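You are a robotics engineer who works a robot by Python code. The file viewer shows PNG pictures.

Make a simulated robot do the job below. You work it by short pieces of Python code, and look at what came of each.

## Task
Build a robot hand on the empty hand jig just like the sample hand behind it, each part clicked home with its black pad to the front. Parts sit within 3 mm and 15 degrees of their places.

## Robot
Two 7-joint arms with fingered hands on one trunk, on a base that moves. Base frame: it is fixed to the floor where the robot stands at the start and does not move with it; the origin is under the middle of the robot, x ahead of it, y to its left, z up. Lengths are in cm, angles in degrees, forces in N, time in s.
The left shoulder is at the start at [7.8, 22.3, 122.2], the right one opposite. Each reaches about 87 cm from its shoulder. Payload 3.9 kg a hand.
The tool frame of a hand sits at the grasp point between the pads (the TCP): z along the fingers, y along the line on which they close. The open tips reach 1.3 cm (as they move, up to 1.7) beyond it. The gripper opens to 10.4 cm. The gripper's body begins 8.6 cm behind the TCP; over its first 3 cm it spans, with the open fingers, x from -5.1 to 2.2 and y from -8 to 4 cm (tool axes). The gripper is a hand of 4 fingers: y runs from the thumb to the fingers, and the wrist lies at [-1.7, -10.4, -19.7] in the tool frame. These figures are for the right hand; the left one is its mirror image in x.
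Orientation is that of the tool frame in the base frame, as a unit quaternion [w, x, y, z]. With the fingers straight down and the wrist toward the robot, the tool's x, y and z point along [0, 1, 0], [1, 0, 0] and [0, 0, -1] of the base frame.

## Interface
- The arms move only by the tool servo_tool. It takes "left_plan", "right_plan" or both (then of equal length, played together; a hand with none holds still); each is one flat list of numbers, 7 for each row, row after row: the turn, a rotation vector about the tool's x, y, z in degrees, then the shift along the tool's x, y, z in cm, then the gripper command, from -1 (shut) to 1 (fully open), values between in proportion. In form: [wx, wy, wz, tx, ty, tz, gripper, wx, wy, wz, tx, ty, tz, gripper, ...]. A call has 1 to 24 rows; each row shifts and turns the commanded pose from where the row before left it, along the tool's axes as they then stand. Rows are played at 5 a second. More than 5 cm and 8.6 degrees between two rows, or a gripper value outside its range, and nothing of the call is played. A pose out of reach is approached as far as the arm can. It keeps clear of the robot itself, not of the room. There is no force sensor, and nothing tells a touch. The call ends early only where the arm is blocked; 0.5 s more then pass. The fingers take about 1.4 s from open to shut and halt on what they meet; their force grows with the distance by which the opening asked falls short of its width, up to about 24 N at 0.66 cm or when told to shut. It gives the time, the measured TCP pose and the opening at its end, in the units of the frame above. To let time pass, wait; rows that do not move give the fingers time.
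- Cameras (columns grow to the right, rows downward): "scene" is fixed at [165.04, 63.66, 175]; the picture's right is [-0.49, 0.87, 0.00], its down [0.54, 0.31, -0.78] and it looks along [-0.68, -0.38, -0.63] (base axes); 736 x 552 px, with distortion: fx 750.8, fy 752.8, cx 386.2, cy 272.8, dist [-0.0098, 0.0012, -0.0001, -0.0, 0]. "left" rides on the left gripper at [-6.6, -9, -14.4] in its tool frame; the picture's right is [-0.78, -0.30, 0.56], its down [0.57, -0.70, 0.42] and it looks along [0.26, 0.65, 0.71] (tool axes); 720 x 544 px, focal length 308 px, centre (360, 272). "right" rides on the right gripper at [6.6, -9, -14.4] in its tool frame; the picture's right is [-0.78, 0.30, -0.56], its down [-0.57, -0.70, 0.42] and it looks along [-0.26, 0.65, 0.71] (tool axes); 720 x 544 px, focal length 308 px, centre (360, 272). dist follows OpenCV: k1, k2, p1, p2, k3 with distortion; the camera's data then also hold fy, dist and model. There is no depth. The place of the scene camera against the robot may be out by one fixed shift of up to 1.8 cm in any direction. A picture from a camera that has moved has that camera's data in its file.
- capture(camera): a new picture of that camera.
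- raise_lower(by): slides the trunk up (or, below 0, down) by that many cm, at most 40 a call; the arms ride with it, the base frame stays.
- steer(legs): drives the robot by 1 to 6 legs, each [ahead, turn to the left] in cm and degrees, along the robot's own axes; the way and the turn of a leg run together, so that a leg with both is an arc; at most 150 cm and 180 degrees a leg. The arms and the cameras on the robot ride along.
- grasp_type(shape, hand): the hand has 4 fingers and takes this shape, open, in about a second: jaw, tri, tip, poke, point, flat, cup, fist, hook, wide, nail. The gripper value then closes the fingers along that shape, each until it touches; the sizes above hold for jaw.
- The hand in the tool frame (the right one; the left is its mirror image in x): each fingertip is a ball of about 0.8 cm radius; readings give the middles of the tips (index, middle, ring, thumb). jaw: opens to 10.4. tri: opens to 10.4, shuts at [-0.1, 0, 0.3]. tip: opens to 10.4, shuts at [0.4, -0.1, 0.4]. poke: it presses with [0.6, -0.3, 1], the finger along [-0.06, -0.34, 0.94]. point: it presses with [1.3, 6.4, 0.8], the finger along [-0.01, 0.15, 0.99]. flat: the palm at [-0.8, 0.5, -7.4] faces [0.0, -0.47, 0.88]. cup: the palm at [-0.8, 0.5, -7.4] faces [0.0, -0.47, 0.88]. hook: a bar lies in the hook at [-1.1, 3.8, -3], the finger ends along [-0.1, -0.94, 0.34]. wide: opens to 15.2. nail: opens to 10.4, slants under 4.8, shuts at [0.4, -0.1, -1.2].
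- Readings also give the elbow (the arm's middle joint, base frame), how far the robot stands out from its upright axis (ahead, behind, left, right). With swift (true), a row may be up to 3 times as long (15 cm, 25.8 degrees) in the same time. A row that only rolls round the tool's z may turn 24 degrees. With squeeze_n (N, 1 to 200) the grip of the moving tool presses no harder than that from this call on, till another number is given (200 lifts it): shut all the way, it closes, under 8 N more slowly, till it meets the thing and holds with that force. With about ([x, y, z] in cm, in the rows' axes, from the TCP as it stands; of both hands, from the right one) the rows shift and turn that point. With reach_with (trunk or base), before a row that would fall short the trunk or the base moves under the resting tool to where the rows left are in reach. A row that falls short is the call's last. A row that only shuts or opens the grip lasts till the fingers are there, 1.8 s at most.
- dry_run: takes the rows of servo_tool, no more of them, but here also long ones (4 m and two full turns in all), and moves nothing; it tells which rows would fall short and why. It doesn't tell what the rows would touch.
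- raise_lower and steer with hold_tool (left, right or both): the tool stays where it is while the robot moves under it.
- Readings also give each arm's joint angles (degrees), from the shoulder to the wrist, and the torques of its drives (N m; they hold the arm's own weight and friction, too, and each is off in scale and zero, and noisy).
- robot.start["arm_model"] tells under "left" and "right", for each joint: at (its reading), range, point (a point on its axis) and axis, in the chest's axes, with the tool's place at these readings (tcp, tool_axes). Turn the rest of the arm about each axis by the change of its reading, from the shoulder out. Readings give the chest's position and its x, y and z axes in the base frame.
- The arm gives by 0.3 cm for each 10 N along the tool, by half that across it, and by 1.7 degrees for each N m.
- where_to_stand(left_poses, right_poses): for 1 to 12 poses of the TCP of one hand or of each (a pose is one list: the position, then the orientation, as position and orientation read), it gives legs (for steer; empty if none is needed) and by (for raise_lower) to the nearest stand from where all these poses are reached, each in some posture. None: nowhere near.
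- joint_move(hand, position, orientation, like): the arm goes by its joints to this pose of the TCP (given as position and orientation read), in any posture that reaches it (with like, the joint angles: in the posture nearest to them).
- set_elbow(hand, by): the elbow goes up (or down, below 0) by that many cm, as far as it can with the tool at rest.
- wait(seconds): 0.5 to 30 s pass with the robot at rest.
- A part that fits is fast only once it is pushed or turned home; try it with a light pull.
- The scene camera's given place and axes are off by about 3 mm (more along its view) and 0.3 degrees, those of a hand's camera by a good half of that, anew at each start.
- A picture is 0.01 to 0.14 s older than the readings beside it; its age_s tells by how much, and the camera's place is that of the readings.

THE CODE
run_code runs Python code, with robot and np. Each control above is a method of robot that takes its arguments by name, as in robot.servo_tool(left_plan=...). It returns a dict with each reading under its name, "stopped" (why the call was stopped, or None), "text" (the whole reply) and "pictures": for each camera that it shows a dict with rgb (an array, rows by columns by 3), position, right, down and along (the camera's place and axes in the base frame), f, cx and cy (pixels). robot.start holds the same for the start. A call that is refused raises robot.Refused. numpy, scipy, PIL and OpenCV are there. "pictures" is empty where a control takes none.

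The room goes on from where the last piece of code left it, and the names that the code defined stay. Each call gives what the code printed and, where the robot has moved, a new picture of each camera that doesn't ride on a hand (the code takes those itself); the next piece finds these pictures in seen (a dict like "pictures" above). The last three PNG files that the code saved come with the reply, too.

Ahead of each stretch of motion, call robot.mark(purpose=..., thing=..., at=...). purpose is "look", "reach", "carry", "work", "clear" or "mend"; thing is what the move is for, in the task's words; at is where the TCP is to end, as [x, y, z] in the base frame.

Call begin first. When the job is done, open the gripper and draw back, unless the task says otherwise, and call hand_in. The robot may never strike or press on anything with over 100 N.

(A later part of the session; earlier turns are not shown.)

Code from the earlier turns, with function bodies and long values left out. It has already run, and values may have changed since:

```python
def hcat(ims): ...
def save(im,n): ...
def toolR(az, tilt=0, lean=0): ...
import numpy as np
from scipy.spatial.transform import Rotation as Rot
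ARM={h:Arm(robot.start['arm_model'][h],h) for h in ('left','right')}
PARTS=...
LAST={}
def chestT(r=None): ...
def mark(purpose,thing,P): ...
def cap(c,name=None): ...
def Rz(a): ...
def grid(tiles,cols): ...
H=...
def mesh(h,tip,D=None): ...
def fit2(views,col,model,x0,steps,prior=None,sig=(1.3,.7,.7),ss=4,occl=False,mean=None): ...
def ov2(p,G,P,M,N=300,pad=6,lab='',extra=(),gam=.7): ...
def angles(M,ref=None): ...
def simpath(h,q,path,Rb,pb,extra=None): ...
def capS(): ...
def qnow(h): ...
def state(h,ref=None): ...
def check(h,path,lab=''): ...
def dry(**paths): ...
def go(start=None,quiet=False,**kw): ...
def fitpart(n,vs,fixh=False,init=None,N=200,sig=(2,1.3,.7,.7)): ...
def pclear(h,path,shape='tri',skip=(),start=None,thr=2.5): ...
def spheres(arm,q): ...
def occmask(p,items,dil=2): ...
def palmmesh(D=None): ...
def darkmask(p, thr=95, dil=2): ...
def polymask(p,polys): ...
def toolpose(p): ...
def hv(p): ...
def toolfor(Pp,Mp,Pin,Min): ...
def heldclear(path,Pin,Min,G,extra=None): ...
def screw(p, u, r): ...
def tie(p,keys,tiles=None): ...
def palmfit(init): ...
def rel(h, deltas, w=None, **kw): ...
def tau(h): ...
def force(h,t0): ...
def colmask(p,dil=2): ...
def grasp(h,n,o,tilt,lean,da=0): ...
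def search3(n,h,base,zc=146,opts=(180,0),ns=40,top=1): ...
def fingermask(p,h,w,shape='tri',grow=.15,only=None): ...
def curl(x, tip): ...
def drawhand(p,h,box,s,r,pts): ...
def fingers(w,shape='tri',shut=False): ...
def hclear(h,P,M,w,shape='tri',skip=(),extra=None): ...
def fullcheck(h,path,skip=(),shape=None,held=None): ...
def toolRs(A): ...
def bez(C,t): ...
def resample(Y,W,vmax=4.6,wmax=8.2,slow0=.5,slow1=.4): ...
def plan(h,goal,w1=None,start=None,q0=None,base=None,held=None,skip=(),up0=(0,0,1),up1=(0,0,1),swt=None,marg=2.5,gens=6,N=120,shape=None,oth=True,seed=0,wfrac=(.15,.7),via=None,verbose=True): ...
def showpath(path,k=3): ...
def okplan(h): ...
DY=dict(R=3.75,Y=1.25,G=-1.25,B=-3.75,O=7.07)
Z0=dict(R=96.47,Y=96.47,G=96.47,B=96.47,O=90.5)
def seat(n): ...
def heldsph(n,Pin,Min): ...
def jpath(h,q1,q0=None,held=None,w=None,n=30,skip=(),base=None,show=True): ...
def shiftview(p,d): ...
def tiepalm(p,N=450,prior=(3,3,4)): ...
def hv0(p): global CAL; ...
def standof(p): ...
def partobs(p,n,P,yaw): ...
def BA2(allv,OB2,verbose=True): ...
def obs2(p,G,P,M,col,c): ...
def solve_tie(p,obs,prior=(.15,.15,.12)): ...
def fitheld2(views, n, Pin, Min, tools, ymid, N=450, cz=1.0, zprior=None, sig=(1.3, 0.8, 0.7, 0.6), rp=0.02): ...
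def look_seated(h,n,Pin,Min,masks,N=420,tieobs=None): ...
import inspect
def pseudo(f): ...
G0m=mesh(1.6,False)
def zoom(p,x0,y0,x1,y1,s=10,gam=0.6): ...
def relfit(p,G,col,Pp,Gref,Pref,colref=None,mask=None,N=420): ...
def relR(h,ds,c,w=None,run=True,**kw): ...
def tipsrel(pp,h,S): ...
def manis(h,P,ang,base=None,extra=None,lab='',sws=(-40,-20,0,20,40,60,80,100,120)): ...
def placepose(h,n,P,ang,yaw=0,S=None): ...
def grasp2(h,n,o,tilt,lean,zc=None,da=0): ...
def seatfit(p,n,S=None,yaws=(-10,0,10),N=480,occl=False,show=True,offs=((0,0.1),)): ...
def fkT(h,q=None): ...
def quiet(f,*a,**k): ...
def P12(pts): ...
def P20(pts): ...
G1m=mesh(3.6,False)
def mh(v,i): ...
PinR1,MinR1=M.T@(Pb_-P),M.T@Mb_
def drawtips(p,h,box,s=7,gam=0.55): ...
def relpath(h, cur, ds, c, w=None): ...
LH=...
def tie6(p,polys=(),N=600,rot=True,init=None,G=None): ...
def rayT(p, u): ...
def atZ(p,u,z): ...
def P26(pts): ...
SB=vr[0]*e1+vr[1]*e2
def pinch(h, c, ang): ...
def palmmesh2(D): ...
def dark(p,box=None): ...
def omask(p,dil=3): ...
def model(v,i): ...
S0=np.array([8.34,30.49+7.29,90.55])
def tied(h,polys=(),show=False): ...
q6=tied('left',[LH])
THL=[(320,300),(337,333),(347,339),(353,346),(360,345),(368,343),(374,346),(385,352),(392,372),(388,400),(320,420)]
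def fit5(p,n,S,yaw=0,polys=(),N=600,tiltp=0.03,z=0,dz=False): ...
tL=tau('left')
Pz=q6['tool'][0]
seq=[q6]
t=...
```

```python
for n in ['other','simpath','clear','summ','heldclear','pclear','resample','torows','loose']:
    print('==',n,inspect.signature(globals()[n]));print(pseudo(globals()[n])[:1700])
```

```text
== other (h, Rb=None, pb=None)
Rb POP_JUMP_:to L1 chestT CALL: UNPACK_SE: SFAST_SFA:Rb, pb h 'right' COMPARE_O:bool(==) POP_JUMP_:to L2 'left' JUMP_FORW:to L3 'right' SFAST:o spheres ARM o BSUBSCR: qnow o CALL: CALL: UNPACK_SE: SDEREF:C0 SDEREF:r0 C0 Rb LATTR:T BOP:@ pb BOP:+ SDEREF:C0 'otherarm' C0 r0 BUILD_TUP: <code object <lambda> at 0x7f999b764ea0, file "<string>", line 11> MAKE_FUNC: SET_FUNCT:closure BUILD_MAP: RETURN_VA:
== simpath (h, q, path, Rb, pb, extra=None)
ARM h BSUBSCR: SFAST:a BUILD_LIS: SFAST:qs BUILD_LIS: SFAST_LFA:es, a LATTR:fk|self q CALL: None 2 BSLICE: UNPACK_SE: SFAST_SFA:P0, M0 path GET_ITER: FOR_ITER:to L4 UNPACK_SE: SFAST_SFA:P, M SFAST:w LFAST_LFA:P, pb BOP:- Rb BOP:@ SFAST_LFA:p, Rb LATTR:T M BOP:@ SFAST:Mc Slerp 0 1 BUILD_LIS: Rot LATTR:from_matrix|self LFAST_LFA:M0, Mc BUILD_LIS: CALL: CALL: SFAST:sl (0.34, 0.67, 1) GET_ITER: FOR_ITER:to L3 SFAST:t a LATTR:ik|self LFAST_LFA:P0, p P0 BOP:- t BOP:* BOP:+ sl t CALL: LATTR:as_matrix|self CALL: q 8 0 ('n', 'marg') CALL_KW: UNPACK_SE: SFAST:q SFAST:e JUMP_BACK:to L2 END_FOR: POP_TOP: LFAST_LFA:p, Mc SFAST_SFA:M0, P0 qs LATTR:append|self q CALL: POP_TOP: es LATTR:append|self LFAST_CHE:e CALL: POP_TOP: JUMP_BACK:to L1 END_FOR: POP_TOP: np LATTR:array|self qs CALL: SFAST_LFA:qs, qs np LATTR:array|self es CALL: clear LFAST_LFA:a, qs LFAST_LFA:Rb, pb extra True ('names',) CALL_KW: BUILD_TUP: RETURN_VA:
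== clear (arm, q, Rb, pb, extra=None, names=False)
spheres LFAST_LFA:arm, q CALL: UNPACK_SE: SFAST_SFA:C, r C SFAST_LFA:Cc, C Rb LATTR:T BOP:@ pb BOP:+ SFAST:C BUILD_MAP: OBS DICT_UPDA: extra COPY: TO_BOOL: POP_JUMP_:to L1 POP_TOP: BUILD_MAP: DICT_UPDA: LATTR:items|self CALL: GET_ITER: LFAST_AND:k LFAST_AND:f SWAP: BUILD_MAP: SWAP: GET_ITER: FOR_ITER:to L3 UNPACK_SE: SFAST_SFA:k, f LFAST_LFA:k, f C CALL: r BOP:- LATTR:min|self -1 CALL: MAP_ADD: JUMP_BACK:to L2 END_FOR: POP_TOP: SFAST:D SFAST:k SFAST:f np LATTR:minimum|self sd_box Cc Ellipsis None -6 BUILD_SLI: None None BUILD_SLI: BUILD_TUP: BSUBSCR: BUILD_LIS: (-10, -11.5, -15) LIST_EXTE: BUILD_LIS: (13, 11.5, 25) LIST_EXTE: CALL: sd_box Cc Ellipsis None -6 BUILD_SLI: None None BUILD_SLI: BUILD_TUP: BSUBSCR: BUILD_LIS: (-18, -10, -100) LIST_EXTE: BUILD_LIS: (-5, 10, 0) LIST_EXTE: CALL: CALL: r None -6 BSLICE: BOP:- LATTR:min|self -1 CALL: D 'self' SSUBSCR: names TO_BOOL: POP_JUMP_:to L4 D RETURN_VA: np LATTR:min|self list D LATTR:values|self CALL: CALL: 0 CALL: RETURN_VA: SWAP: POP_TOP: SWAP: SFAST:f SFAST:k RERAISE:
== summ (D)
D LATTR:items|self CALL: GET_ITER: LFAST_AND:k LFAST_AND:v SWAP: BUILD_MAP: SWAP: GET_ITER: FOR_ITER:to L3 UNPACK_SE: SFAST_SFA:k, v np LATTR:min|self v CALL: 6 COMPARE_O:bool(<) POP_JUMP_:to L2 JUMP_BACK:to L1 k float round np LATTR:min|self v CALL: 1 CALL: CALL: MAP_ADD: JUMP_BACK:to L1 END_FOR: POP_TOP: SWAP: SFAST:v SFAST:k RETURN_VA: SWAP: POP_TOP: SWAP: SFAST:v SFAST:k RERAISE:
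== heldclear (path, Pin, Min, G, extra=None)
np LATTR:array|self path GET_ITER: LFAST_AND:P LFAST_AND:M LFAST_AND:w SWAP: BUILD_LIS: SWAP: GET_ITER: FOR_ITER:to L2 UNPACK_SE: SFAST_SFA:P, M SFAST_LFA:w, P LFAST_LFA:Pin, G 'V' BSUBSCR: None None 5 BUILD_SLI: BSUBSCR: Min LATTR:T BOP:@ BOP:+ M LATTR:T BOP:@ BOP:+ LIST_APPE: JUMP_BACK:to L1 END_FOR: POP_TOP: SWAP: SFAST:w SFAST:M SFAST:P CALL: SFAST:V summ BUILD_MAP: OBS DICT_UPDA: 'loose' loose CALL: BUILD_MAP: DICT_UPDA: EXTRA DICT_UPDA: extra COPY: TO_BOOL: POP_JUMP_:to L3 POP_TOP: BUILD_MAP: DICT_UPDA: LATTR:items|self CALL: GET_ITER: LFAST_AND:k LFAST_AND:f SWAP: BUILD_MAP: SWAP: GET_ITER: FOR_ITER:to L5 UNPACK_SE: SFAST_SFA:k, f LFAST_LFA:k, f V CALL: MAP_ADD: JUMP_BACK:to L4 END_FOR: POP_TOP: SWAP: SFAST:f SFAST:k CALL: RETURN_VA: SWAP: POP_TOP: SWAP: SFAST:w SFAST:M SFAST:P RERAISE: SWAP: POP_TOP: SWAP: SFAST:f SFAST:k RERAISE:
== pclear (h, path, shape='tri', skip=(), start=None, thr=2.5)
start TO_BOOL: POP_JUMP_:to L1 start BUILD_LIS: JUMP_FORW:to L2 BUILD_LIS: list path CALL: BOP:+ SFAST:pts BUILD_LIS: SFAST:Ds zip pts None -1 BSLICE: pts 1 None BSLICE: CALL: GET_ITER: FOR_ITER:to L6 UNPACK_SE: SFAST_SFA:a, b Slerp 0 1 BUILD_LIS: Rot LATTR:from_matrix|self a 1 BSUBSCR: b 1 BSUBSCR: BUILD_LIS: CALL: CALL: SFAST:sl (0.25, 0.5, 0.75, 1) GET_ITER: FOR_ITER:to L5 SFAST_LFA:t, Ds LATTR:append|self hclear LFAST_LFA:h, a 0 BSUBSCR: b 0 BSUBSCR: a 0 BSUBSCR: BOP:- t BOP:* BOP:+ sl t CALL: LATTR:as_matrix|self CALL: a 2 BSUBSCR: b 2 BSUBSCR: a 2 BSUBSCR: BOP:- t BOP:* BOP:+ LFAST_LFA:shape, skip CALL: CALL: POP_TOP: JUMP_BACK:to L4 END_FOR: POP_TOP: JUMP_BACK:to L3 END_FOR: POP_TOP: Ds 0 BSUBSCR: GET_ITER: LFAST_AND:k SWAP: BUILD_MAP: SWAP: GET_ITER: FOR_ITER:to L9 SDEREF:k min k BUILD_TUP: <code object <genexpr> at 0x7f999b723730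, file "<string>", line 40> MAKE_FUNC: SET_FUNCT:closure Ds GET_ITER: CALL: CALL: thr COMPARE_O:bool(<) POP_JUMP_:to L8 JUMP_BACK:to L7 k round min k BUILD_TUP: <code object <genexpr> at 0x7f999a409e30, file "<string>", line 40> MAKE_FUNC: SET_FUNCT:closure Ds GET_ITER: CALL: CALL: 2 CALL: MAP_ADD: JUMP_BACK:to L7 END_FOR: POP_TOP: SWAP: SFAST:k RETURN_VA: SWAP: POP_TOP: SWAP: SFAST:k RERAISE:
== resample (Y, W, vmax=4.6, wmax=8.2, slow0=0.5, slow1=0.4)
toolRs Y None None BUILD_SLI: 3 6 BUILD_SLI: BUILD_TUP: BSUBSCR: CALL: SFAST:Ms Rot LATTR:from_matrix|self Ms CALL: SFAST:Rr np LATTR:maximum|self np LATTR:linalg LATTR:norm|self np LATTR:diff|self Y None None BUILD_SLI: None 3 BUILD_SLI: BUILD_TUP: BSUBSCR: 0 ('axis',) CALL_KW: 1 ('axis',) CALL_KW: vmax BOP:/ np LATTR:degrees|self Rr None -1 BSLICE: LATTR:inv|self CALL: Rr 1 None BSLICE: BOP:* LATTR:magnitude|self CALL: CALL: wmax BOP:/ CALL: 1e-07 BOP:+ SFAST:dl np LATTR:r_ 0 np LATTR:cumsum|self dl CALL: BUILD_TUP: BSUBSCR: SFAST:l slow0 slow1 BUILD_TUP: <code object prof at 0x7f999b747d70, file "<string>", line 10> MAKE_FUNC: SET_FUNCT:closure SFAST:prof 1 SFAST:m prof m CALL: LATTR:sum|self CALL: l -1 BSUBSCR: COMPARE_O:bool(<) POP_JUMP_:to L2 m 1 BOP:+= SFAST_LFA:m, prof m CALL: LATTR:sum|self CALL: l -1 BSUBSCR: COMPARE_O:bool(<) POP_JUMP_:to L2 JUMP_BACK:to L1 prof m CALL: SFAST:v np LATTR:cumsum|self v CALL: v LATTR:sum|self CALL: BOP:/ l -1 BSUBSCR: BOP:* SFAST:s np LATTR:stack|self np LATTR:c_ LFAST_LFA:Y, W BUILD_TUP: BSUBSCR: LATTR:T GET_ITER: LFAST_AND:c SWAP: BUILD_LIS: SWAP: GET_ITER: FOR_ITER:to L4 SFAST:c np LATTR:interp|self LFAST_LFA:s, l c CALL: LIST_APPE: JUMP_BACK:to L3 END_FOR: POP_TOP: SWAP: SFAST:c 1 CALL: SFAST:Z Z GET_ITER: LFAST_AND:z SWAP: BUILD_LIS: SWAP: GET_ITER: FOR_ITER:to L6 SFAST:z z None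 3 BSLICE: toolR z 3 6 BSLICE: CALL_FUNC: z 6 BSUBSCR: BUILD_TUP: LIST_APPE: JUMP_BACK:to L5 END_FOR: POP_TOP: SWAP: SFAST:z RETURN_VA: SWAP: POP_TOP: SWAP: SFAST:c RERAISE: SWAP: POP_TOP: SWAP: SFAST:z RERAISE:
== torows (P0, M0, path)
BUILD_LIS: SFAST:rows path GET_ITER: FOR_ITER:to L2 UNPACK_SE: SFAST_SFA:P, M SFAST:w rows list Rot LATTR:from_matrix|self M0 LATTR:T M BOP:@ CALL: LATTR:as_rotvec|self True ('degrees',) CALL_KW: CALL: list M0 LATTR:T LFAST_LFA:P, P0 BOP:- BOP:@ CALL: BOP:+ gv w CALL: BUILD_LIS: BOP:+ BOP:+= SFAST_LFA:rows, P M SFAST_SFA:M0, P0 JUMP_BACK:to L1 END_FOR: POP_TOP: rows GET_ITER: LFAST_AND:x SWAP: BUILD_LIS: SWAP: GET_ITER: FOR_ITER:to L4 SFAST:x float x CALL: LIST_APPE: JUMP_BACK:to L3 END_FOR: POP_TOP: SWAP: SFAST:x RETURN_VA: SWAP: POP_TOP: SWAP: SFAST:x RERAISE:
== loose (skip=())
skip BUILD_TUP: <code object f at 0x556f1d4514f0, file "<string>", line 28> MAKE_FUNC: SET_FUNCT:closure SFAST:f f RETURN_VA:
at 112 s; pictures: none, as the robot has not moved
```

```python
SRC={}
def define(s):
    exec(s,globals())
    import re
    for n in re.findall(r'^def (\w+)',s,re.M): SRC[n]=s
define('''
def pinch(h,c,ang):
    M=toolR(*ang);m=ARM[h].m
    return np.array(c,float)-M@np.array([0.35*m,-0.14,0.33]),M
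def tipg(h,n,o=0,tilt=0,lean=0,zc=None,da=17.5):
    # fingertip pinch on loose part n; o=0 index on pad, 180 thumb on pad, +-90 sides. tilt/lean are about the pinch frame
    x,y,pad=PARTS[n][:3];m=ARM[h].m
    if zc is None: zc=0.98 if H[n]<1.8 else max(1.05,H[n]-1.0)
    c=np.array([x,y,85+zc])
    if o in (0,180,-180): c[:2]+=0.07*np.array([np.cos(np.radians(pad)),np.sin(np.radians(pad))])
    M=toolR(pad+o,tilt,lean)@Rot.from_euler('z',da*m,degrees=True).as_matrix()
    ang=angles(M,pad+o)
    return pinch(h,c,ang)[0],ang
def mutual(pl,pr,ql=None,qr=None):
    Rb,pb=chestT();n=max(len(pl or []),len(pr or []));Q={}
    for h,p,q in (('left',pl,ql),('right',pr,qr)):
        q=qnow(h) if q is None else q
        qs=simpath(h,q,p,Rb,pb)[0] if p else q[None]
        Q[h]=np.vstack([qs]+[qs[-1:]]*(n-len(qs)))
    Cl,rl=spheres(ARM['left'],Q['left']);Cr,rr=spheres(ARM['right'],Q['right'])
    d=(np.linalg.norm(Cl[:,:,None]-Cr[:,None],axis=-1)-rl[:,None]-rr[None]).min((1,2))
    print('arms apart: min',d.min().round(1),'at row',d.argmin(),'end',d[-1].round(1));return d
''')
PARTS['R0']=(19.75,83.41,19.8,0)
for o in (0,180):
    g=tipg('left','R0',o);print(g)
    manis('left',g[0],g[1],lab='R0 o%d'%o,sws=(0,40,80,120))
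    Pq,Mq,Pin,Min=placepose('left','R0',*g);manis('left',Pq,angles(Mq).round(0),lab='   place',sws=(-20,0,40,80,120))
```

```text
(array([19.72, 83.8 , 86.31]), array([37.3,  0. ,  0. ]))
R0 o0- l [37.3  0.   0. ]  0:1.4fo/16 40:1.4fo/46 80:1.4fo/53 120:1.4fo/33
       0 [-13.  -7.  20.  87. -16. -38.  24.]
       40 [-20.  24. -10.  87. -15. -40.  65.]
       80 [-13.  53. -39.  88. -13. -42. 102.]
       120 [ 17.  71. -86.  89. -11. -43. 139.]
R0 o0+ l [37.3  0.   0. ] 
   place- l [-163.    0.    0.]  0:7.6se/3 40:9.8ca/23 80:9.8ca/46 120:9.8ca/35
       0 [   8.   -5.  -45.   92.   38. -112. -103.]
       40 [ 29.  15. -64.  96.  70. -92. -87.]
       80 [ 59.  23. -90.  98.  97. -64. -84.]
       120 [  83.   16. -112.   95.  127.  -44.  -95.]
   place+ l [-163.    0.    0.]  0:6.1ca/3 40:4.8ca/23 80:4.7ca/44 120:6.2ca/18
       0 [   7.   -7.  -27.   79. -154.  112.   55.]
       40 [  30.   13.  -57.   75. -113.   92.   72.]
       80 [ 57.  21. -92.  75. -75.  66.  74.]
       120 [  85.   13. -129.   81.  -26.   43.   54.]
(array([19.92, 83.07, 86.31]), array([217.3,   0. ,   0. ]))
R0 o180- l [217.3   0.    0. ]  0:2.9fo/11 40:2.9fo/17 80:2.9fo/23 120:2.9fo/21
       0 [  26.   21.   12.   36.   29. -102. -161.]
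       40 [  23.   31.  -14.   42.   57.  -98. -153.]
       80 [  27.   43.  -43.   45.   85.  -89. -149.]
       120 [  38.   48.  -75.   44.  113.  -78. -151.]
R0 o180+ l [217.3   0.    0. ]  0:2.9fo/5 40:2.9fo/1 80:2.9fo/13 120:2.9fo/20
       0 [ 29.  17.  62.  34. 159. 102.  -6.]
       40 [  26.   28.   26.   23. -163.   97.    3.]
       80 [  30.   37.  -25.   15. -113.   90.    6.]
       120 [  43.   44. -118.   22.  -25.   78.    3.]
   place- l [18.  0.  0.]  -20:3.0se/24 0:9.2se/22 40:10.5se/10 80:9.6se/17
       -20 [-19.   1. -66.  97. -52. -82.  84.]
       0 [ -4.   9. -76.  99. -38. -93.  94.]
       40 [  31.   17. -100.  106.   -3. -105.  125.]
       80 [  65.   10. -119.  111.   28.  -98.  155.]
   place+ l [18.  0.  0.]  -20:4.0se/25 0:9.0se/19 80:10.5se/11 120:10.5se/15
       -20 [ -21.    2.  -54.  114.  133.   82. -117.]
       0 [  -4.   10.  -61.  112.  145.   94. -104.]
       80 [  61.   11. -100.  101. -153.   99.  -47.]
       120 [  94.   -8. -120.   95. -121.   76.  -23.]
at 112 s; pictures: none, as the robot has not moved
```

```python
gL=tipg('left','R0',0)
PL,AL,_=state('left',20)
pathL=plan('left',(gL[0]+[0,0,3.0],gL[1]),w1=3.6,start=(PL-[0,0,0.1],AL,3.4),up0=(0,0.25,1),skip=('O0',),oth=False);showpath(pathL,2)
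PR,AR,_=state('right',100)
Pq,Mq=toolfor(seat('O1')+[0.01,0,1.5],Rz(180),PinR1,MinR1);Aq=angles(Mq,0);print(Pq,Aq)
pathR=plan('right',(Pq,Aq),w1=2,start=(PR,AR,2.0),held=heldsph('O1',PinR1,MinR1),skip=('O1',),oth=False,up0=(0,0.3,1));showpath(pathR,2)
pathR=[(P,M,0) for P,M,w in pathR]
pathR=[(PR,toolR(*AR),0)]*2+pathR
mutual(pathL,pathR);dry(left=pathL,right=pathR)
```

```text
plan left 14 rows cost 20.4 {'err': 0.0, 'arm': 1.8, 'hand': 0.04, 'handmin': 0.87, 'comfort': 21.0, 'sw': 72.0, 'len': 54.0} [-19.  49. -28.  94. -10. -45.  90.]
(9,41,97|20,-0,-8) > (11,48,100|21,-1,-7) > (14,56,99|25,-1,-6) > (16,65,98|30,-1,-4) > (18,73,96|34,-0,-2) > (19,81,93|37,0,-1) > (20,84,89|37,0,0)
[ 8.12 38.01 96.47] [-0.9  -1.91 -6.89]
plan right 15 rows cost 25.1 {'err': 0.01, 'arm': 4.0, 'hand': 0.0, 'handmin': 0.52, 'comfort': 13.0, 'sw': 20.0, 'len': 43.0} [  5.  32. -84. 113. -31. -85.  86.]
(7,4,93|99,-0,-8) > (7,7,95|85,-3,-8) > (9,12,98|69,-4,-8) > (10,18,99|53,-5,-9) > (12,25,101|37,-6,-9) > (12,32,102|22,-5,-9) > (10,37,101|6,-3,-8) > (8,38,96|-1,-2,-7)
arms apart: min 23.7 at row 0 end 24.6
dry left every row is in reach | left fingertips at the last pose, as now bent (base frame): [[109.4, 34.4, 89.1], [109.1, 36.8, 95.2], [109.9, 38.5, 95.9], [107.3, 36.7, 89.2]]
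dry right right hand would fall short: row 13, 14, 15, 16, 17 (row 13: the arm would meet the other arm; short by 0.6 cm and 1.0 degrees; the last pose is in reach with the trunk moved by -10.0 cm; with reach_with the robot looks for a place from which the rows are in reach) | right fingertips at the last pose, as now bent (base frame): [[63.0, 28.9, 96.3], [61.2, 28.2, 96.5], [59.5, 29.8, 103.4], [61.2, 31.5
at 112 s; pictures: scene
```

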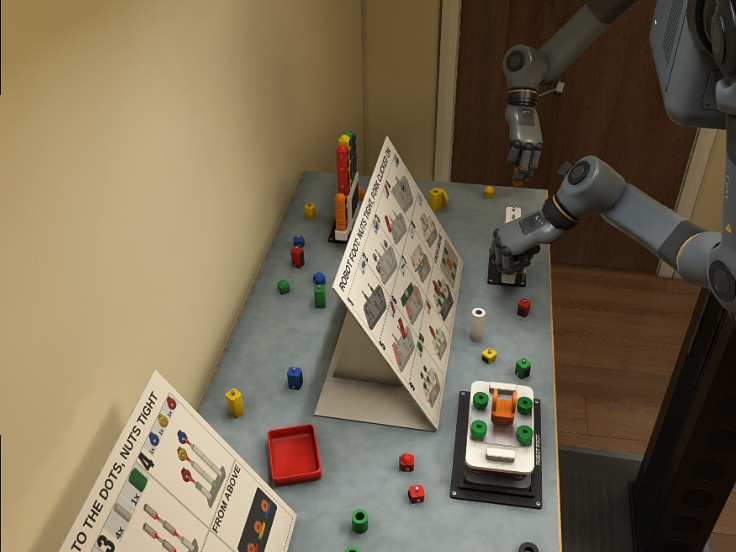

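```python
define('''
def dry2(**paths):
    n=min(24,max(len(p) for p in paths.values()));kw={}
    for h,p in paths.items():
        p=list(p)+[p[-1]]*max(0,n-len(p));kw[h+'_plan']=torows(*tcpT(h),p[:24])
    r=robot.dry_run(**kw);t=r['text']
    import re
    t=re.sub(r'(left|right) fingertips[^\\n]*','',t);print('dry:',t.replace('\\n',' | ')[:600]);return 'fall short' not in t
''')
ok=dry2(left=pathL,right=pathR)
if ok:
    mark('clear','orange knuckle (thumb)',PL)
    rel('left',[(0,0,-0.2,3.4)]);print(LAST['left_fingertips'],LAST['left_gripper_width'])
    mark('carry','long orange piece (thumb)',Pq)
    r=go(left=pathL,right=pathR)
    print(LAST['left_fingertips'],LAST['right_fingertips'])
    vR=hv(cap('right'));vL=hv(cap('left'));vS=capS()
    save(zoom(vR,230,220,480,450,s=4),'a.png')
    v,ts=fitpart('R0',[vL,vS],fixh=True,N=400);save(hcat(ts),'b.png')
```

```text
dry: every row is in reach |  | 
[[-0.76, 1.44, 0.46], [1.14, -0.19, -5.74], [3.04, -0.37, -6.48], [0.14, -2.02, 0.26]] 1.82
left P[20.01 83.76 89.02] ang[37.   0.  -0.5] w3.53 sw72 q[-19.  48. -28.  94. -10. -45.  91.] zc145.8 {'table': 5.7, 'foot': 1.8} err[ 0.3  -0.04 -0.29] [-0.4 -0.3 -0.3]
right P[ 8.13 37.99 96.94] ang[-0.6 -1.7 -6.5] w1.44 sw18 q[  2.  33. -82. 114. -33. -83.  84.] zc145.8 {'built': 4.1} err[ 0.01 -0.02  0.47] [0.4 0.2 0.2]
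[[-0.83, 2.35, 0.38], [1.08, -0.37, -4.61], [3.02, -0.71, -5.36], [-0.02, -2.62, 0.32]] [[0.77, 1.38, 0.3], [-1.15, 1.45, 0.38], [-3.02, -0.46, -6.4], [0.05, -1.66, 0.22]]
R0 [19.81 83.48 20.63  1.6 ] dev 0.14 122.2
at 117 s; pictures: scene, a.png, b.png
```

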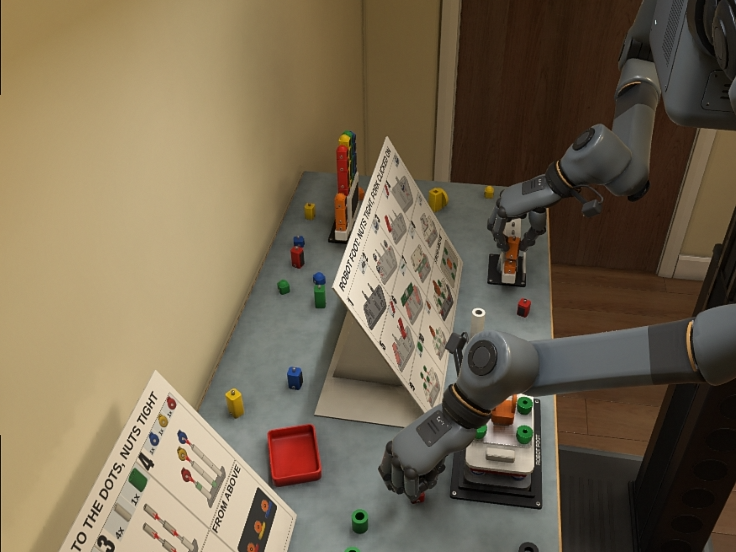

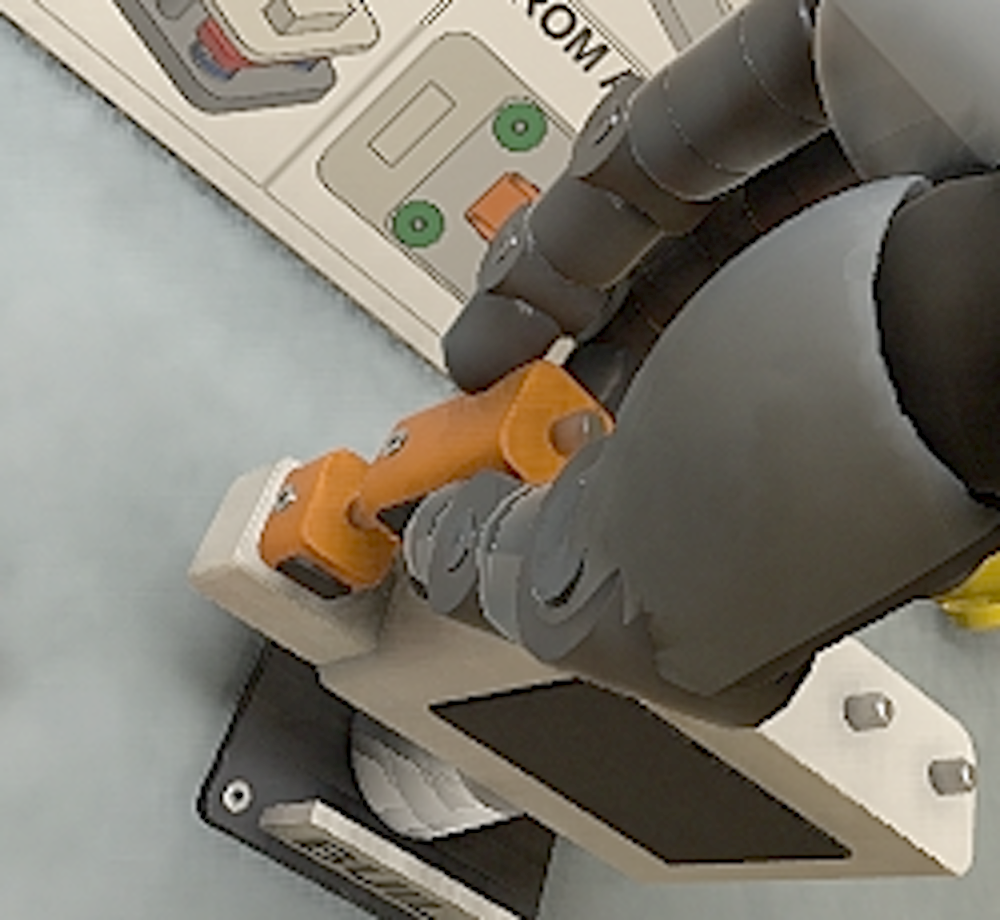

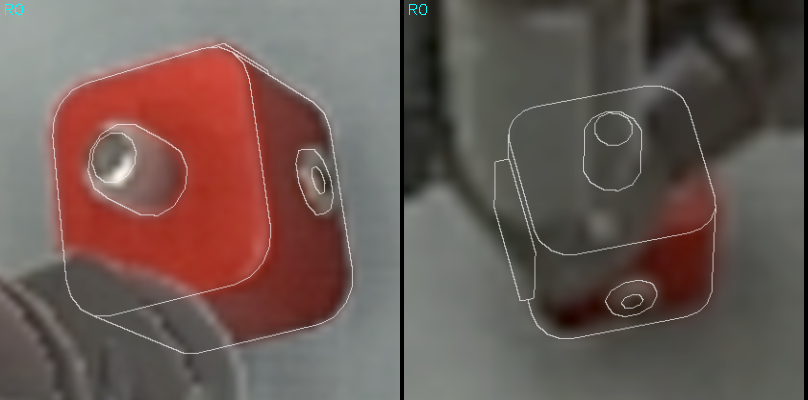

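```python
define('''
THUMB_R=[(329,356),(332,345),(339,339),(352,336),(362,339),(368,337),(376,328),(383,325),(389,310),(405,287),(430,270),(450,262),(720,262),(720,544),(590,544),(585,370),(520,345),(482,363),(436,388),(422,405),(404,402),(369,389),(358,384),(350,372),(340,376),(330,367)]
FING_R=[(338,309),(346,321),(366,312),(376,318),(386,327),(455,262),(720,262),(720,190),(560,235),(470,196),(440,196),(415,217),(383,234),(369,256),(359,269),(347,289)]
def mir(pl): return [(720-x,y) for x,y in pl]
def hm(h,which='t'):
    pls=[THUMB_R]+([FING_R] if which=='a' else [])
    return pls if h=='right' else [mir(p) for p in pls]
def colmask(p,dil=3):
    m=np.zeros(p['rgb'].shape[:2],np.uint8)
    for c in 'RYGBO': m|=(cmask(p['rgb'],c)>0.3).astype(np.uint8)
    m=cv2.dilate(m,np.ones((2*dil+1,)*2,np.uint8));q=dict(p);q['occ']=np.maximum(m.astype(float),p.get('occ',0));return q
BUILT={}
def builtitems(skip=()):
    return [(mesh(H[n],n[1]=='3'),S,Rz(180+y)) for n,(S,y) in BUILT.items() if n not in skip]
def addocc(p,items,dil=1):
    if not items: return p
    q=occmask(p,items,dil)
    if 'occ' in p: q['occ']=np.maximum(q['occ'],p['occ'])
    return q
def tieh(h,p=None,held=None,N=500,show=True,init=None):
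    p=p or hv(cap(h));P,M=p['tool']
    it=builtitems()+([(mesh(H[held[0]],held[0][1]=='3'),P+M@held[1],M@held[2])] if held else [])
    mp=addocc(polymask(p,hm(h,'a')),it,3)
    v,cst,t=tie6(mp,(),N=N,rot=False,init=init)
    q=shiftview(p,-v[:3]);q['tile']=t;q['tie']=v[:3]
    if show: print('tie',v.round(2),'tool',q['tool'][0].round(2),angles(M).round(1))
    return q
def fitH(h,n,views,Pin,Min,tool,zc=None,pri=(2,2,12,0.03,0.03,0.01),N=500,show=True,sig=(2,1.3,0.8,0.7)):
    # held-part pose refinement; position parameters in tool axes at the grip height
    G=mesh(H[n],n[1]=='3');P,M=tool
    zc=zc if zc is not None else float(np.clip((Min.T@(np.array([0,0,0.33])-Pin))[2],0.5,H[n]))
    c0=Pin+Min@[0,0,zc]
    def inh(v):
        Rm=Rot.from_rotvec(v[3:6],degrees=True).as_matrix()@Min
        return c0+v[:3]-Rm@np.array([0,0,zc]),Rm
    def m(v,i):
        a,b=inh(v);return (G,P+M@a,M@b)
    v,cst=fit2(views,n[0],m,np.zeros(6),[0.04]*3+[1.]*3,prior=pri,sig=sig,ss=5)
    a,b=inh(v)
    if show: print('held',n,'d',v[:3].round(2),v[3:].round(1),'cost',round(cst,1),'| bottom rel seat',(P+M@a-seat(n)).round(2),'rot',Rot.from_matrix(M@b@Rz(180).T).as_rotvec(degrees=True).round(1))
    return a,b,[ov2(p,*m(v,0),N=N,pad=8,gam=0.55) for p in views]
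''')
BUILT['O0']=(S0.copy(),3.)
qR=tieh('right',vR,held=('O1',PinR1,MinR1),N=600)
P,M=qR['tool']
mO=addocc(polymask(qR,hm('right')),[(G1m,P+M@PinR1,M@MinR1)],2)
v0,t0_=fit5(mO,'O0',S0,3,N=500,tiltp=0.5)
a,b,ts=fitH('right','O1',[addocc(polymask(qR,hm('right')),[])],PinR1,MinR1,qR['tool'])
vS=shiftview(vS,-SB)
save(hcat([qR['tile'],t0_]+ts),'a.png')
save(ov2(vS,G1m,P+M@a,M@b,N=800,pad=14,gam=0.7,extra=[(G0m,S0,Rz(183),(0,255,255))]),'b.png')
```

```text
tie [ 0.16 -0.12 -0.07] tool [ 7.96 38.07 96.96] [-0.6 -1.8 -6.5]
O0 xy [ 0.02 -0.12] tilt [-0.7 -0.1] yaw 2.3 cost 89.4
held O1 d [-0.05  0.02 -0.02] [1.3 0.  8.8] cost 66.1 | bottom rel seat [-0.14  0.05  2.01] rot [ 0.7  0.3 -8.6]
at 117 s; pictures: a.png, b.png
```

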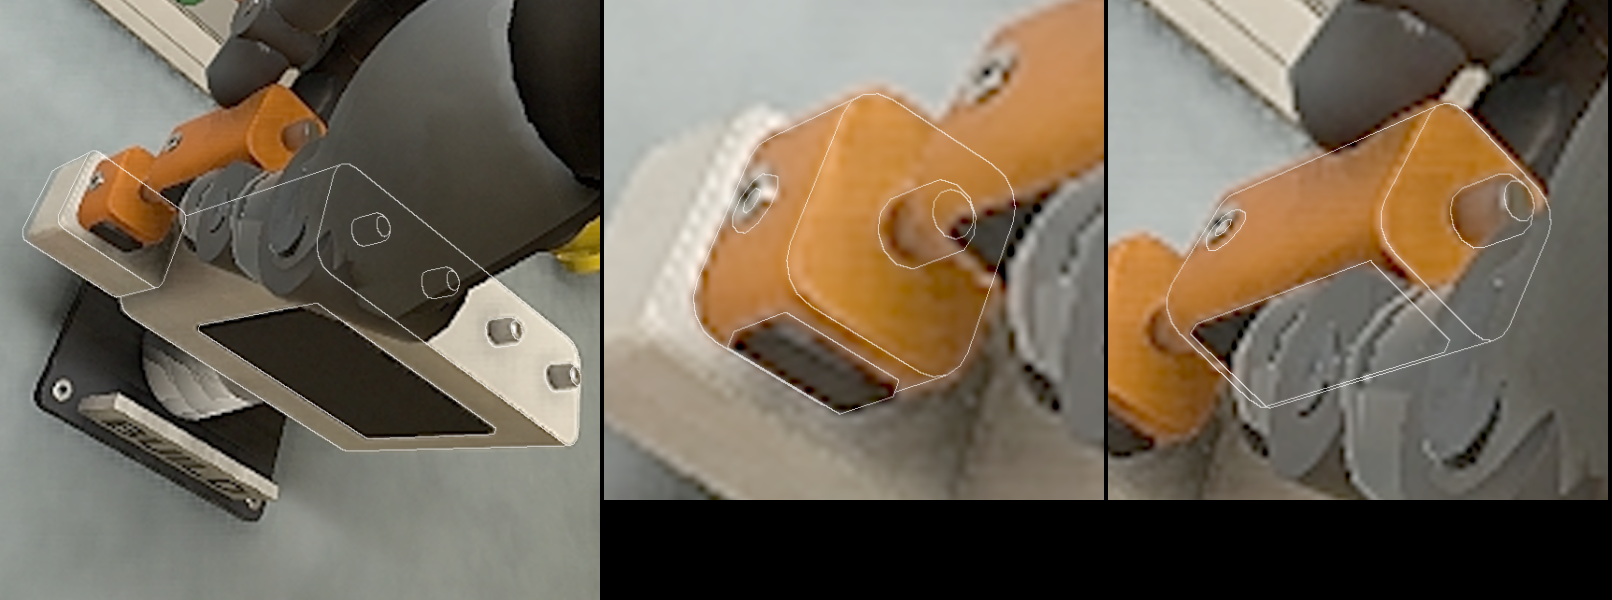

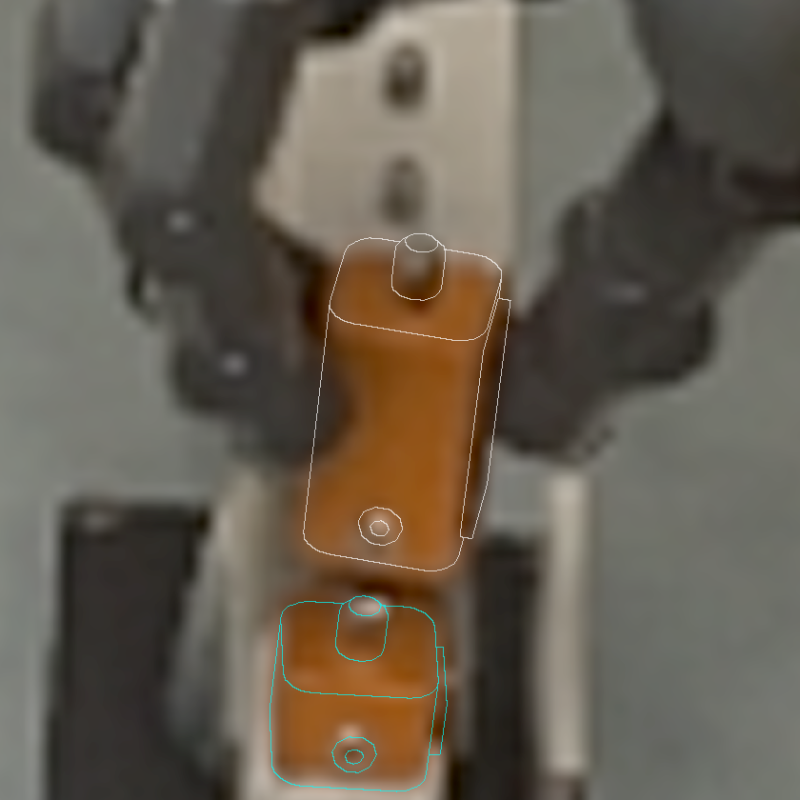

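```python
define('''
def basis(p,c):
    d=c-camT(p);d/=np.linalg.norm(d);e1=np.cross(d,[0,0,1.]);e1/=np.linalg.norm(e1);return d,e1,np.cross(e1,d)
def tie2(p,G,S,Mr,col,init=(0,0),N=400,sig=(2,1.3,0.7,0.7),pr=0.5):
    d,e1,e2=basis(p,S+[0,0,1.]);m=lambda v,i:(G,S+v[0]*e1+v[1]*e2,Mr)
    v,cst=fit2([p],col,m,np.array(init,float),[0.04]*2,prior=(pr,pr),sig=sig,ss=5)
    return v[0]*e1+v[1]*e2,v,ov2(p,*m(v,0),N=N,pad=8,gam=0.6)
def sphmask(p,C,r):
    m=np.zeros(p['rgb'].shape[:2],np.uint8)
    for c,k in zip(C,r):
        u=projT(p,c);rr=k*p['f']/((T2B(c)-p['position'])@p['along'])
        cv2.circle(m,(int(round(u[0]*8)),int(round(u[1]*8))),int(rr*8),1,-1,8,3)
    q=dict(p);q['occ']=np.maximum(m.astype(float),p.get('occ',0));return q
def handsph(h,tool,shape=None,w=2.0):
    P,M=tool;shape=shape or SHAPE[h];fp,fr=fingers(w,shape,w<2.25)
    ft=np.array(LAST[h+'_fingertips'])
    C=np.vstack([fp*[ARM[h].m,1,1],ft,HP[:14]*[ARM[h].m,1,1]]);r=np.r_[fr,[0.85]*4,HR[:14]]
    return P+C@M.T,r
def scenemask(s,h,tool,c,w=2.0,front=-1.2):
    C,r=handsph(h,tool,w=w);d=basis(s,c)[0];k=(C-c)@d<-front
    return sphmask(s,C[k],r[k]+0.1)
def parent(n):
    k=n[0];seq=[k+i for i in ('013' if k=='O' else '0123')];i=seq.index(n);return seq[i-1] if i else None
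def align(h,n,Pin,Min,scene=True,localtie=True,p=None,pri=(2,2,4,0.03,0.03,0.01),N=430,name='a.png',tinit=None):
    G=mesh(H[n],n[1]=='3');q=tieh(h,p,held=(n,Pin,Min),N=N,init=tinit);tiles=[q['tile']];P,M=q['tool'];par=parent(n)
    hp=(G,P+M@Pin,M@Min);views=[]
    if par and localtie:
        Gp=mesh(H[par],False);S,y=BUILT[par]
        sh,v,t=tie2(addocc(polymask(q,hm(h)),[hp]+nearer(q,par),2),Gp,S,Rz(180+y),par[0],N=N);print('  parent in hand view',v.round(2));q=shiftview(q,-sh);tiles.append(t)
    P,M=q['tool'];hp=(G,P+M@Pin,M@Min)
    views.append(addocc(polymask(q,hm(h)),nearer(q,n,P+M@Pin),1))
    if scene:
        s=shiftview(capS(),-SBS);c=P+M@Pin+[0,0,H[n]/2]
        if par and localtie:
            sh,v,t=tie2(addocc(scenemask(s,h,(P,M),S+[0,0,1.]),[hp]+nearer(s,par),1),Gp,S,Rz(180+y),par[0],N=N,pr=3,sig=(1.3,0.7,0.7));print('  parent in scene',v.round(2));s=shiftview(s,-sh);tiles.append(t)
        views.append(addocc(scenemask(s,h,(P,M),c),nearer(s,n,P+M@Pin),1))
    a,b,ts=fitH(h,n,views,Pin,Min,(P,M),pri=pri,N=N)
    tiles+=ts;save(grid(tiles,3) if len(tiles)>4 else hcat(tiles),name)
    return (P,M),a,b
def nearer(p,n,S=None):
    # built parts of other fingers standing between the camera and part n
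    S=BUILT[n][0] if S is None else S;c=camT(p);dist=lambda x:np.linalg.norm((x-c)[:2])
    return [(mesh(H[k],k[1]=='3'),Sk,Rz(180+y)) for k,(Sk,y) in BUILT.items() if k[0]!=n[0] and dist(Sk)<dist(S)]
''')
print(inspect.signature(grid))
Z0['O']=90.6;DY['O']=7.24;S0=np.array([8.34,30.49+7.24,90.6]);BUILT['O0']=(S0.copy(),3.)
SBS=np.array([-0.046,-0.15,0.2])
cur,Pin1,Min1=align('right','O1',a,b,p=vR)
```

```text
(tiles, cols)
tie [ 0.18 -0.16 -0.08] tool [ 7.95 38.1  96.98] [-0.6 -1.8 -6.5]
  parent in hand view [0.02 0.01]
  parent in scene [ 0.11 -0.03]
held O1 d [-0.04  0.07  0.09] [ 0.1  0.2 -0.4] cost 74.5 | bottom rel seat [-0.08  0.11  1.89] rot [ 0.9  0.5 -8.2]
at 117 s; pictures: a.png
```

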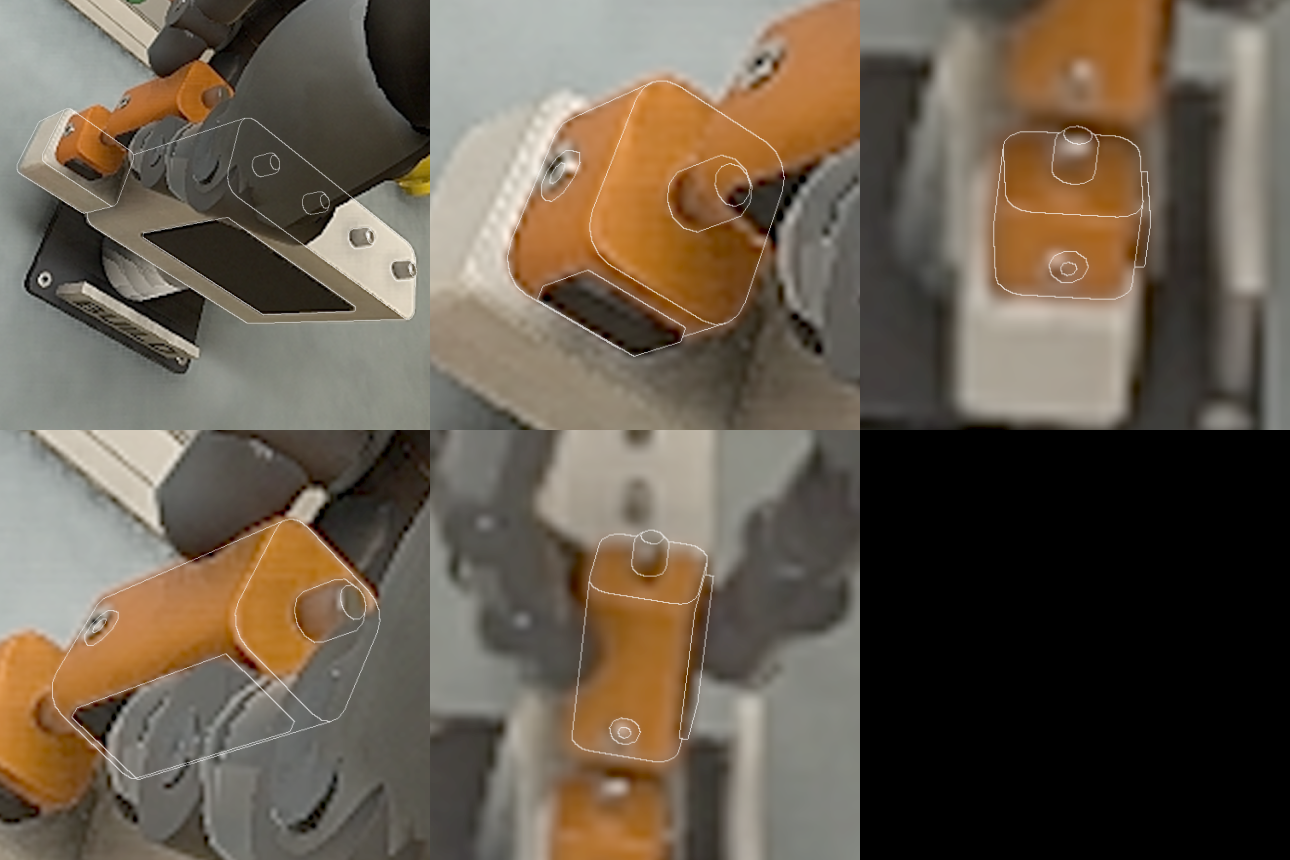

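```python
define('''
NAME={'R':'red','Y':'yellow','G':'green','B':'blue','O':'orange'}
def label(n): return NAME[n[0]]+' '+{'0':'knuckle','1':'long piece','2':'middle piece','3':'fingertip'}[n[1]]
def lower(h,n,cur,Pin,Min,yaw=0,zend=0.15,other=None,dxy=(0,0)):
    S=seat(n)+[dxy[0],dxy[1],0];Pt,Mt=toolfor(S,Rz(180+yaw),Pin,Min);P,M=cur
    b0=P+M@Pin;z0=b0[2]-S[2];dR=Rot.from_matrix(Mt@M.T).as_rotvec(degrees=True)
    k=int(max(2,np.ceil(np.linalg.norm(dR)/5),np.ceil((z0-0.95)/0.9),np.ceil(np.linalg.norm((b0-S)[:2])/0.4)))
    path=[]
    for i in range(1,k+1):
        f=min(1,i/k*1.0);g=1-(1-f)**2
        Mi=Rot.from_rotvec(dR*g,degrees=True).as_matrix()@M
        b=np.r_[b0[:2]+(S[:2]-b0[:2])*g,S[2]+z0+(min(z0,0.95)-z0)*f]
        path.append((b-Mi@Pin,Mi,0))
    for z in (0.8,0.6,0.38,zend):
        if z<z0: path.append((Pt+[0,0,z],Mt,0))
    mark('carry',label(n),Pt);return path,Pt,Mt
def Fz(h,t0): return force(h,t0)
def press(h,n,t0,F1,depth=0.62,target=11.5,k=20.):
    mark('work',label(n),tcpT(h)[0]-[0,0,0.2])
    d=max(0.15,min(depth,(target+F1[2])/k+0.15))
    rel(h,[(0,0,-d/2),(0,0,-d)]);F=force(h,t0);print(' pressed',round(d,2),F.round(1),LAST[h+'_fingertips'][0],LAST[h+'_fingertips'][3])
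    for _ in range(2):
        if -F[2]<target-1.8:
            d=min(0.45,(target+F[2])/k);rel(h,[(0,0,-d)]);F=force(h,t0);print(' more',round(d,2),F.round(1))
    return F
def pull(h,t0,F,want=3.3,k=21.):
    d=(-F[2]+want)/k;rel(h,[(0,0,d*0.55),(0,0,d)]);F2=force(h,t0);print(' pulled',round(d,2),F2.round(1));return F2
''')
path,Pt,Mt=lower('right','O1',cur,Pin1,Min1,yaw=1)
print(pclear('right',path,'tri',skip=('O1',),start=(*cur,2)));check('right',path)
t0=tau('right')
r=go(right=path,start={'right':cur},quiet=True)
F1=force('right',t0);print('at +0.15',F1.round(1),LAST['right_fingertips'])
q=tieh('right',held=('O1',Pin1,Min1));print((q['tool'][0]-Pt).round(2))
vS=shiftview(capS(),-SBS)
save(hcat([ov2(q,G1m,seat('O1'),Rz(181),N=650,pad=14,gam=0.6),ov2(vS,G1m,seat('O1'),Rz(181),N=650,pad=8,gam=0.7)]),'a.png')
```

```text
{'built': 0.82}
 right 6 rows; ik err 0.01 comfort 29.0 end q [  5.  36. -84. 113. -33. -76.  81.] sw 22.0 {'built': 3.1}
at +0.15 [ 1.5 -1.  -3.6] [[0.77, 1.38, 0.3], [-1.03, 1.38, 0.34], [-3.02, -0.46, -6.4], [0.05, -1.66, 0.22]]
tie [ 0.08 -0.21 -0.  ] tool [ 8.06 37.93 95.08] [ 8.6 -2.3 -7.3]
[ 0.09 -0.07  0.01]
at 119 s; pictures: scene, a.png
```

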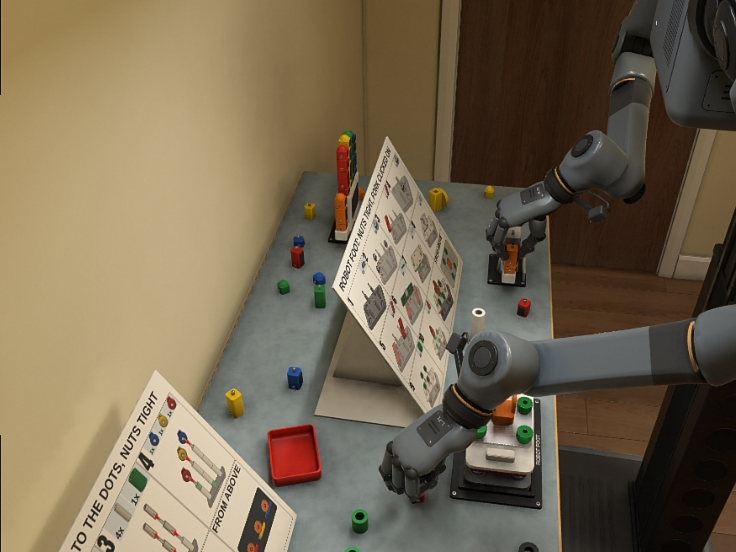

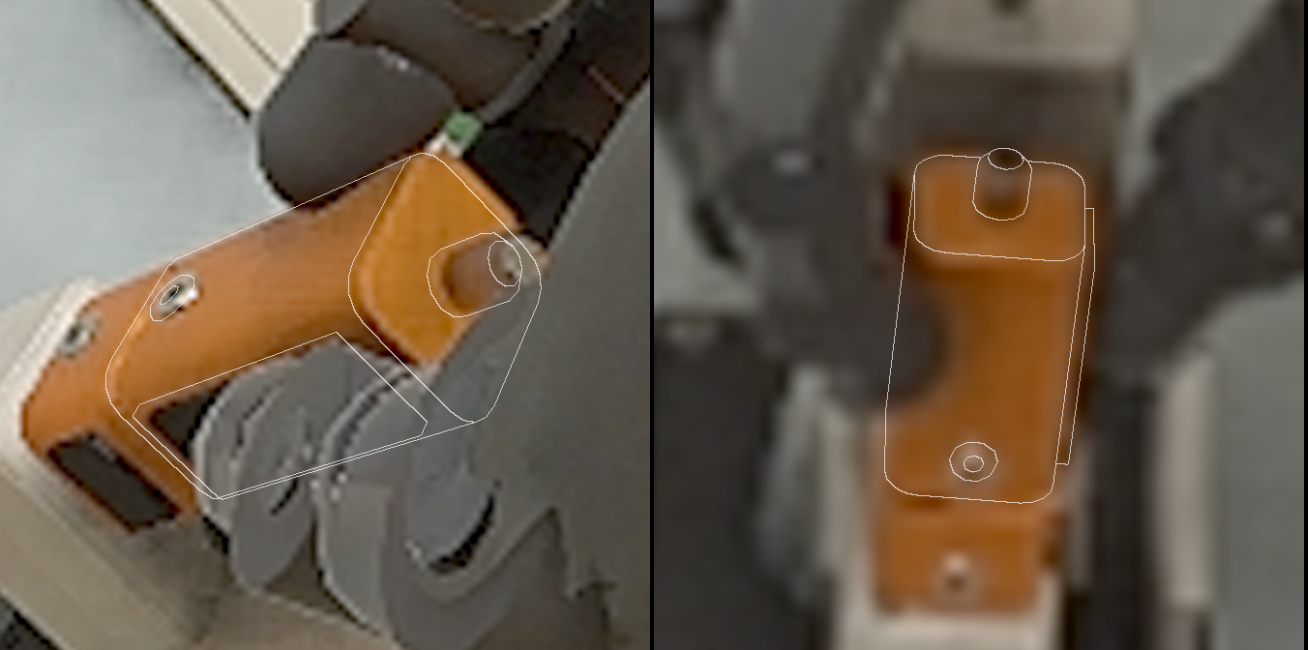

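```python
S1=seat('O1')
v,t=fit5(q,'O1',S1,1,hm('right'),N=500)
if abs(v[4])<5:
    F=press('right','O1',t0,F1)
    qa=tieh('right',held=('O1',Pin1,Min1));va,ta=fit5(qa,'O1',S1,1,hm('right'),N=500)
    F2=pull('right',t0,F)
    qb=tieh('right',held=('O1',Pin1,Min1));vb,tb=fit5(qb,'O1',S1,1,hm('right'),N=500)
    save(hcat([t,ta,tb]),'a.png')
else: save(t,'a.png')
```

```text
O1 xy [-0.41  0.17] tilt [4.9 9.3] yaw 0.5 cost 173.6
 pressed 0.55 [  2.5   2.1 -13.1] [0.83, 1.34, 0.32] [0.05, -1.66, 0.22]
tie [ 0.11 -0.17  0.01] tool [ 8.06 38.06 95.03] [ 8.4 -2.7 -7.4]
O1 xy [-0.37  0.19] tilt [ 5.1 11.1] yaw -0.2 cost 152.9
 pulled 0.78 [ 1.8  1.4 -2.6]
tie [ 0.14 -0.2  -0.07] tool [ 8.02 38.   95.13] [ 8.6 -2.2 -7.4]
O1 xy [-0.39  0.19] tilt [ 6.4 11.1] yaw 2.3 cost 141.6
at 120 s; pictures: scene, a.png
```

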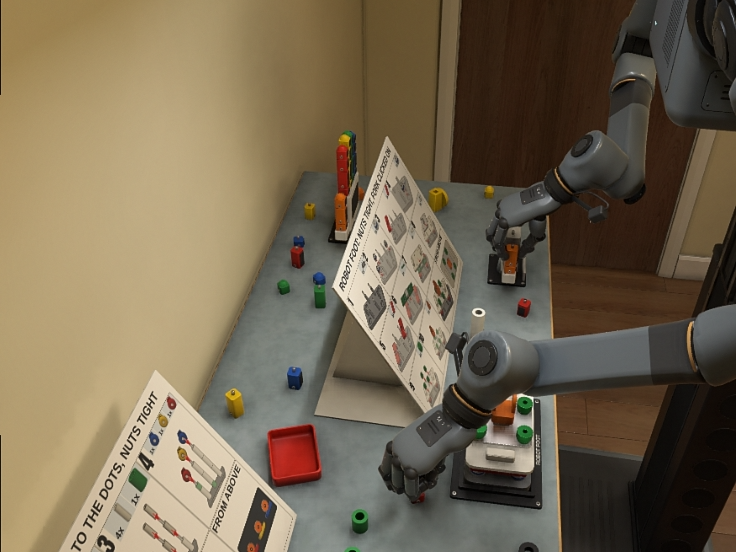

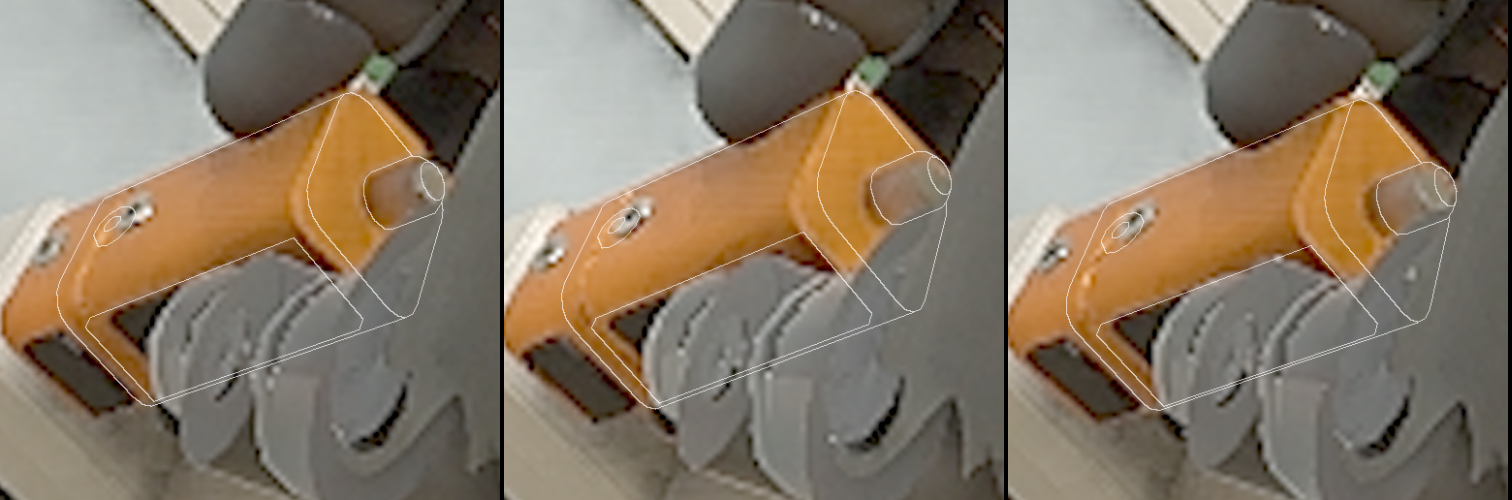

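```python
rel('right',[(0,0,0.22)]);print(force('right',t0).round(1),LAST['right_fingertips'])
qc=tieh('right',held=('O1',Pin1,Min1))
save(hcat([zoom(p,290,300,390,375,s=5) for p in (qa,qb,qc)]),'a.png')
vS2=shiftview(capS(),-SBS)
save(hcat([zoom(p,495,232,530,280,s=14,gam=0.8) for p in (vS,vS2)]),'b.png')
```

```text
[1.3 1.8 1.5] [[0.79, 1.37, 0.36], [-1.03, 1.38, 0.34], [-3.02, -0.46, -6.4], [0.05, -1.66, 0.22]]
tie [ 0.14 -0.19 -0.06] tool [ 8.01 37.99 95.15] [ 8.6 -2.1 -7.4]
at 120 s; pictures: scene, a.png, b.png
```

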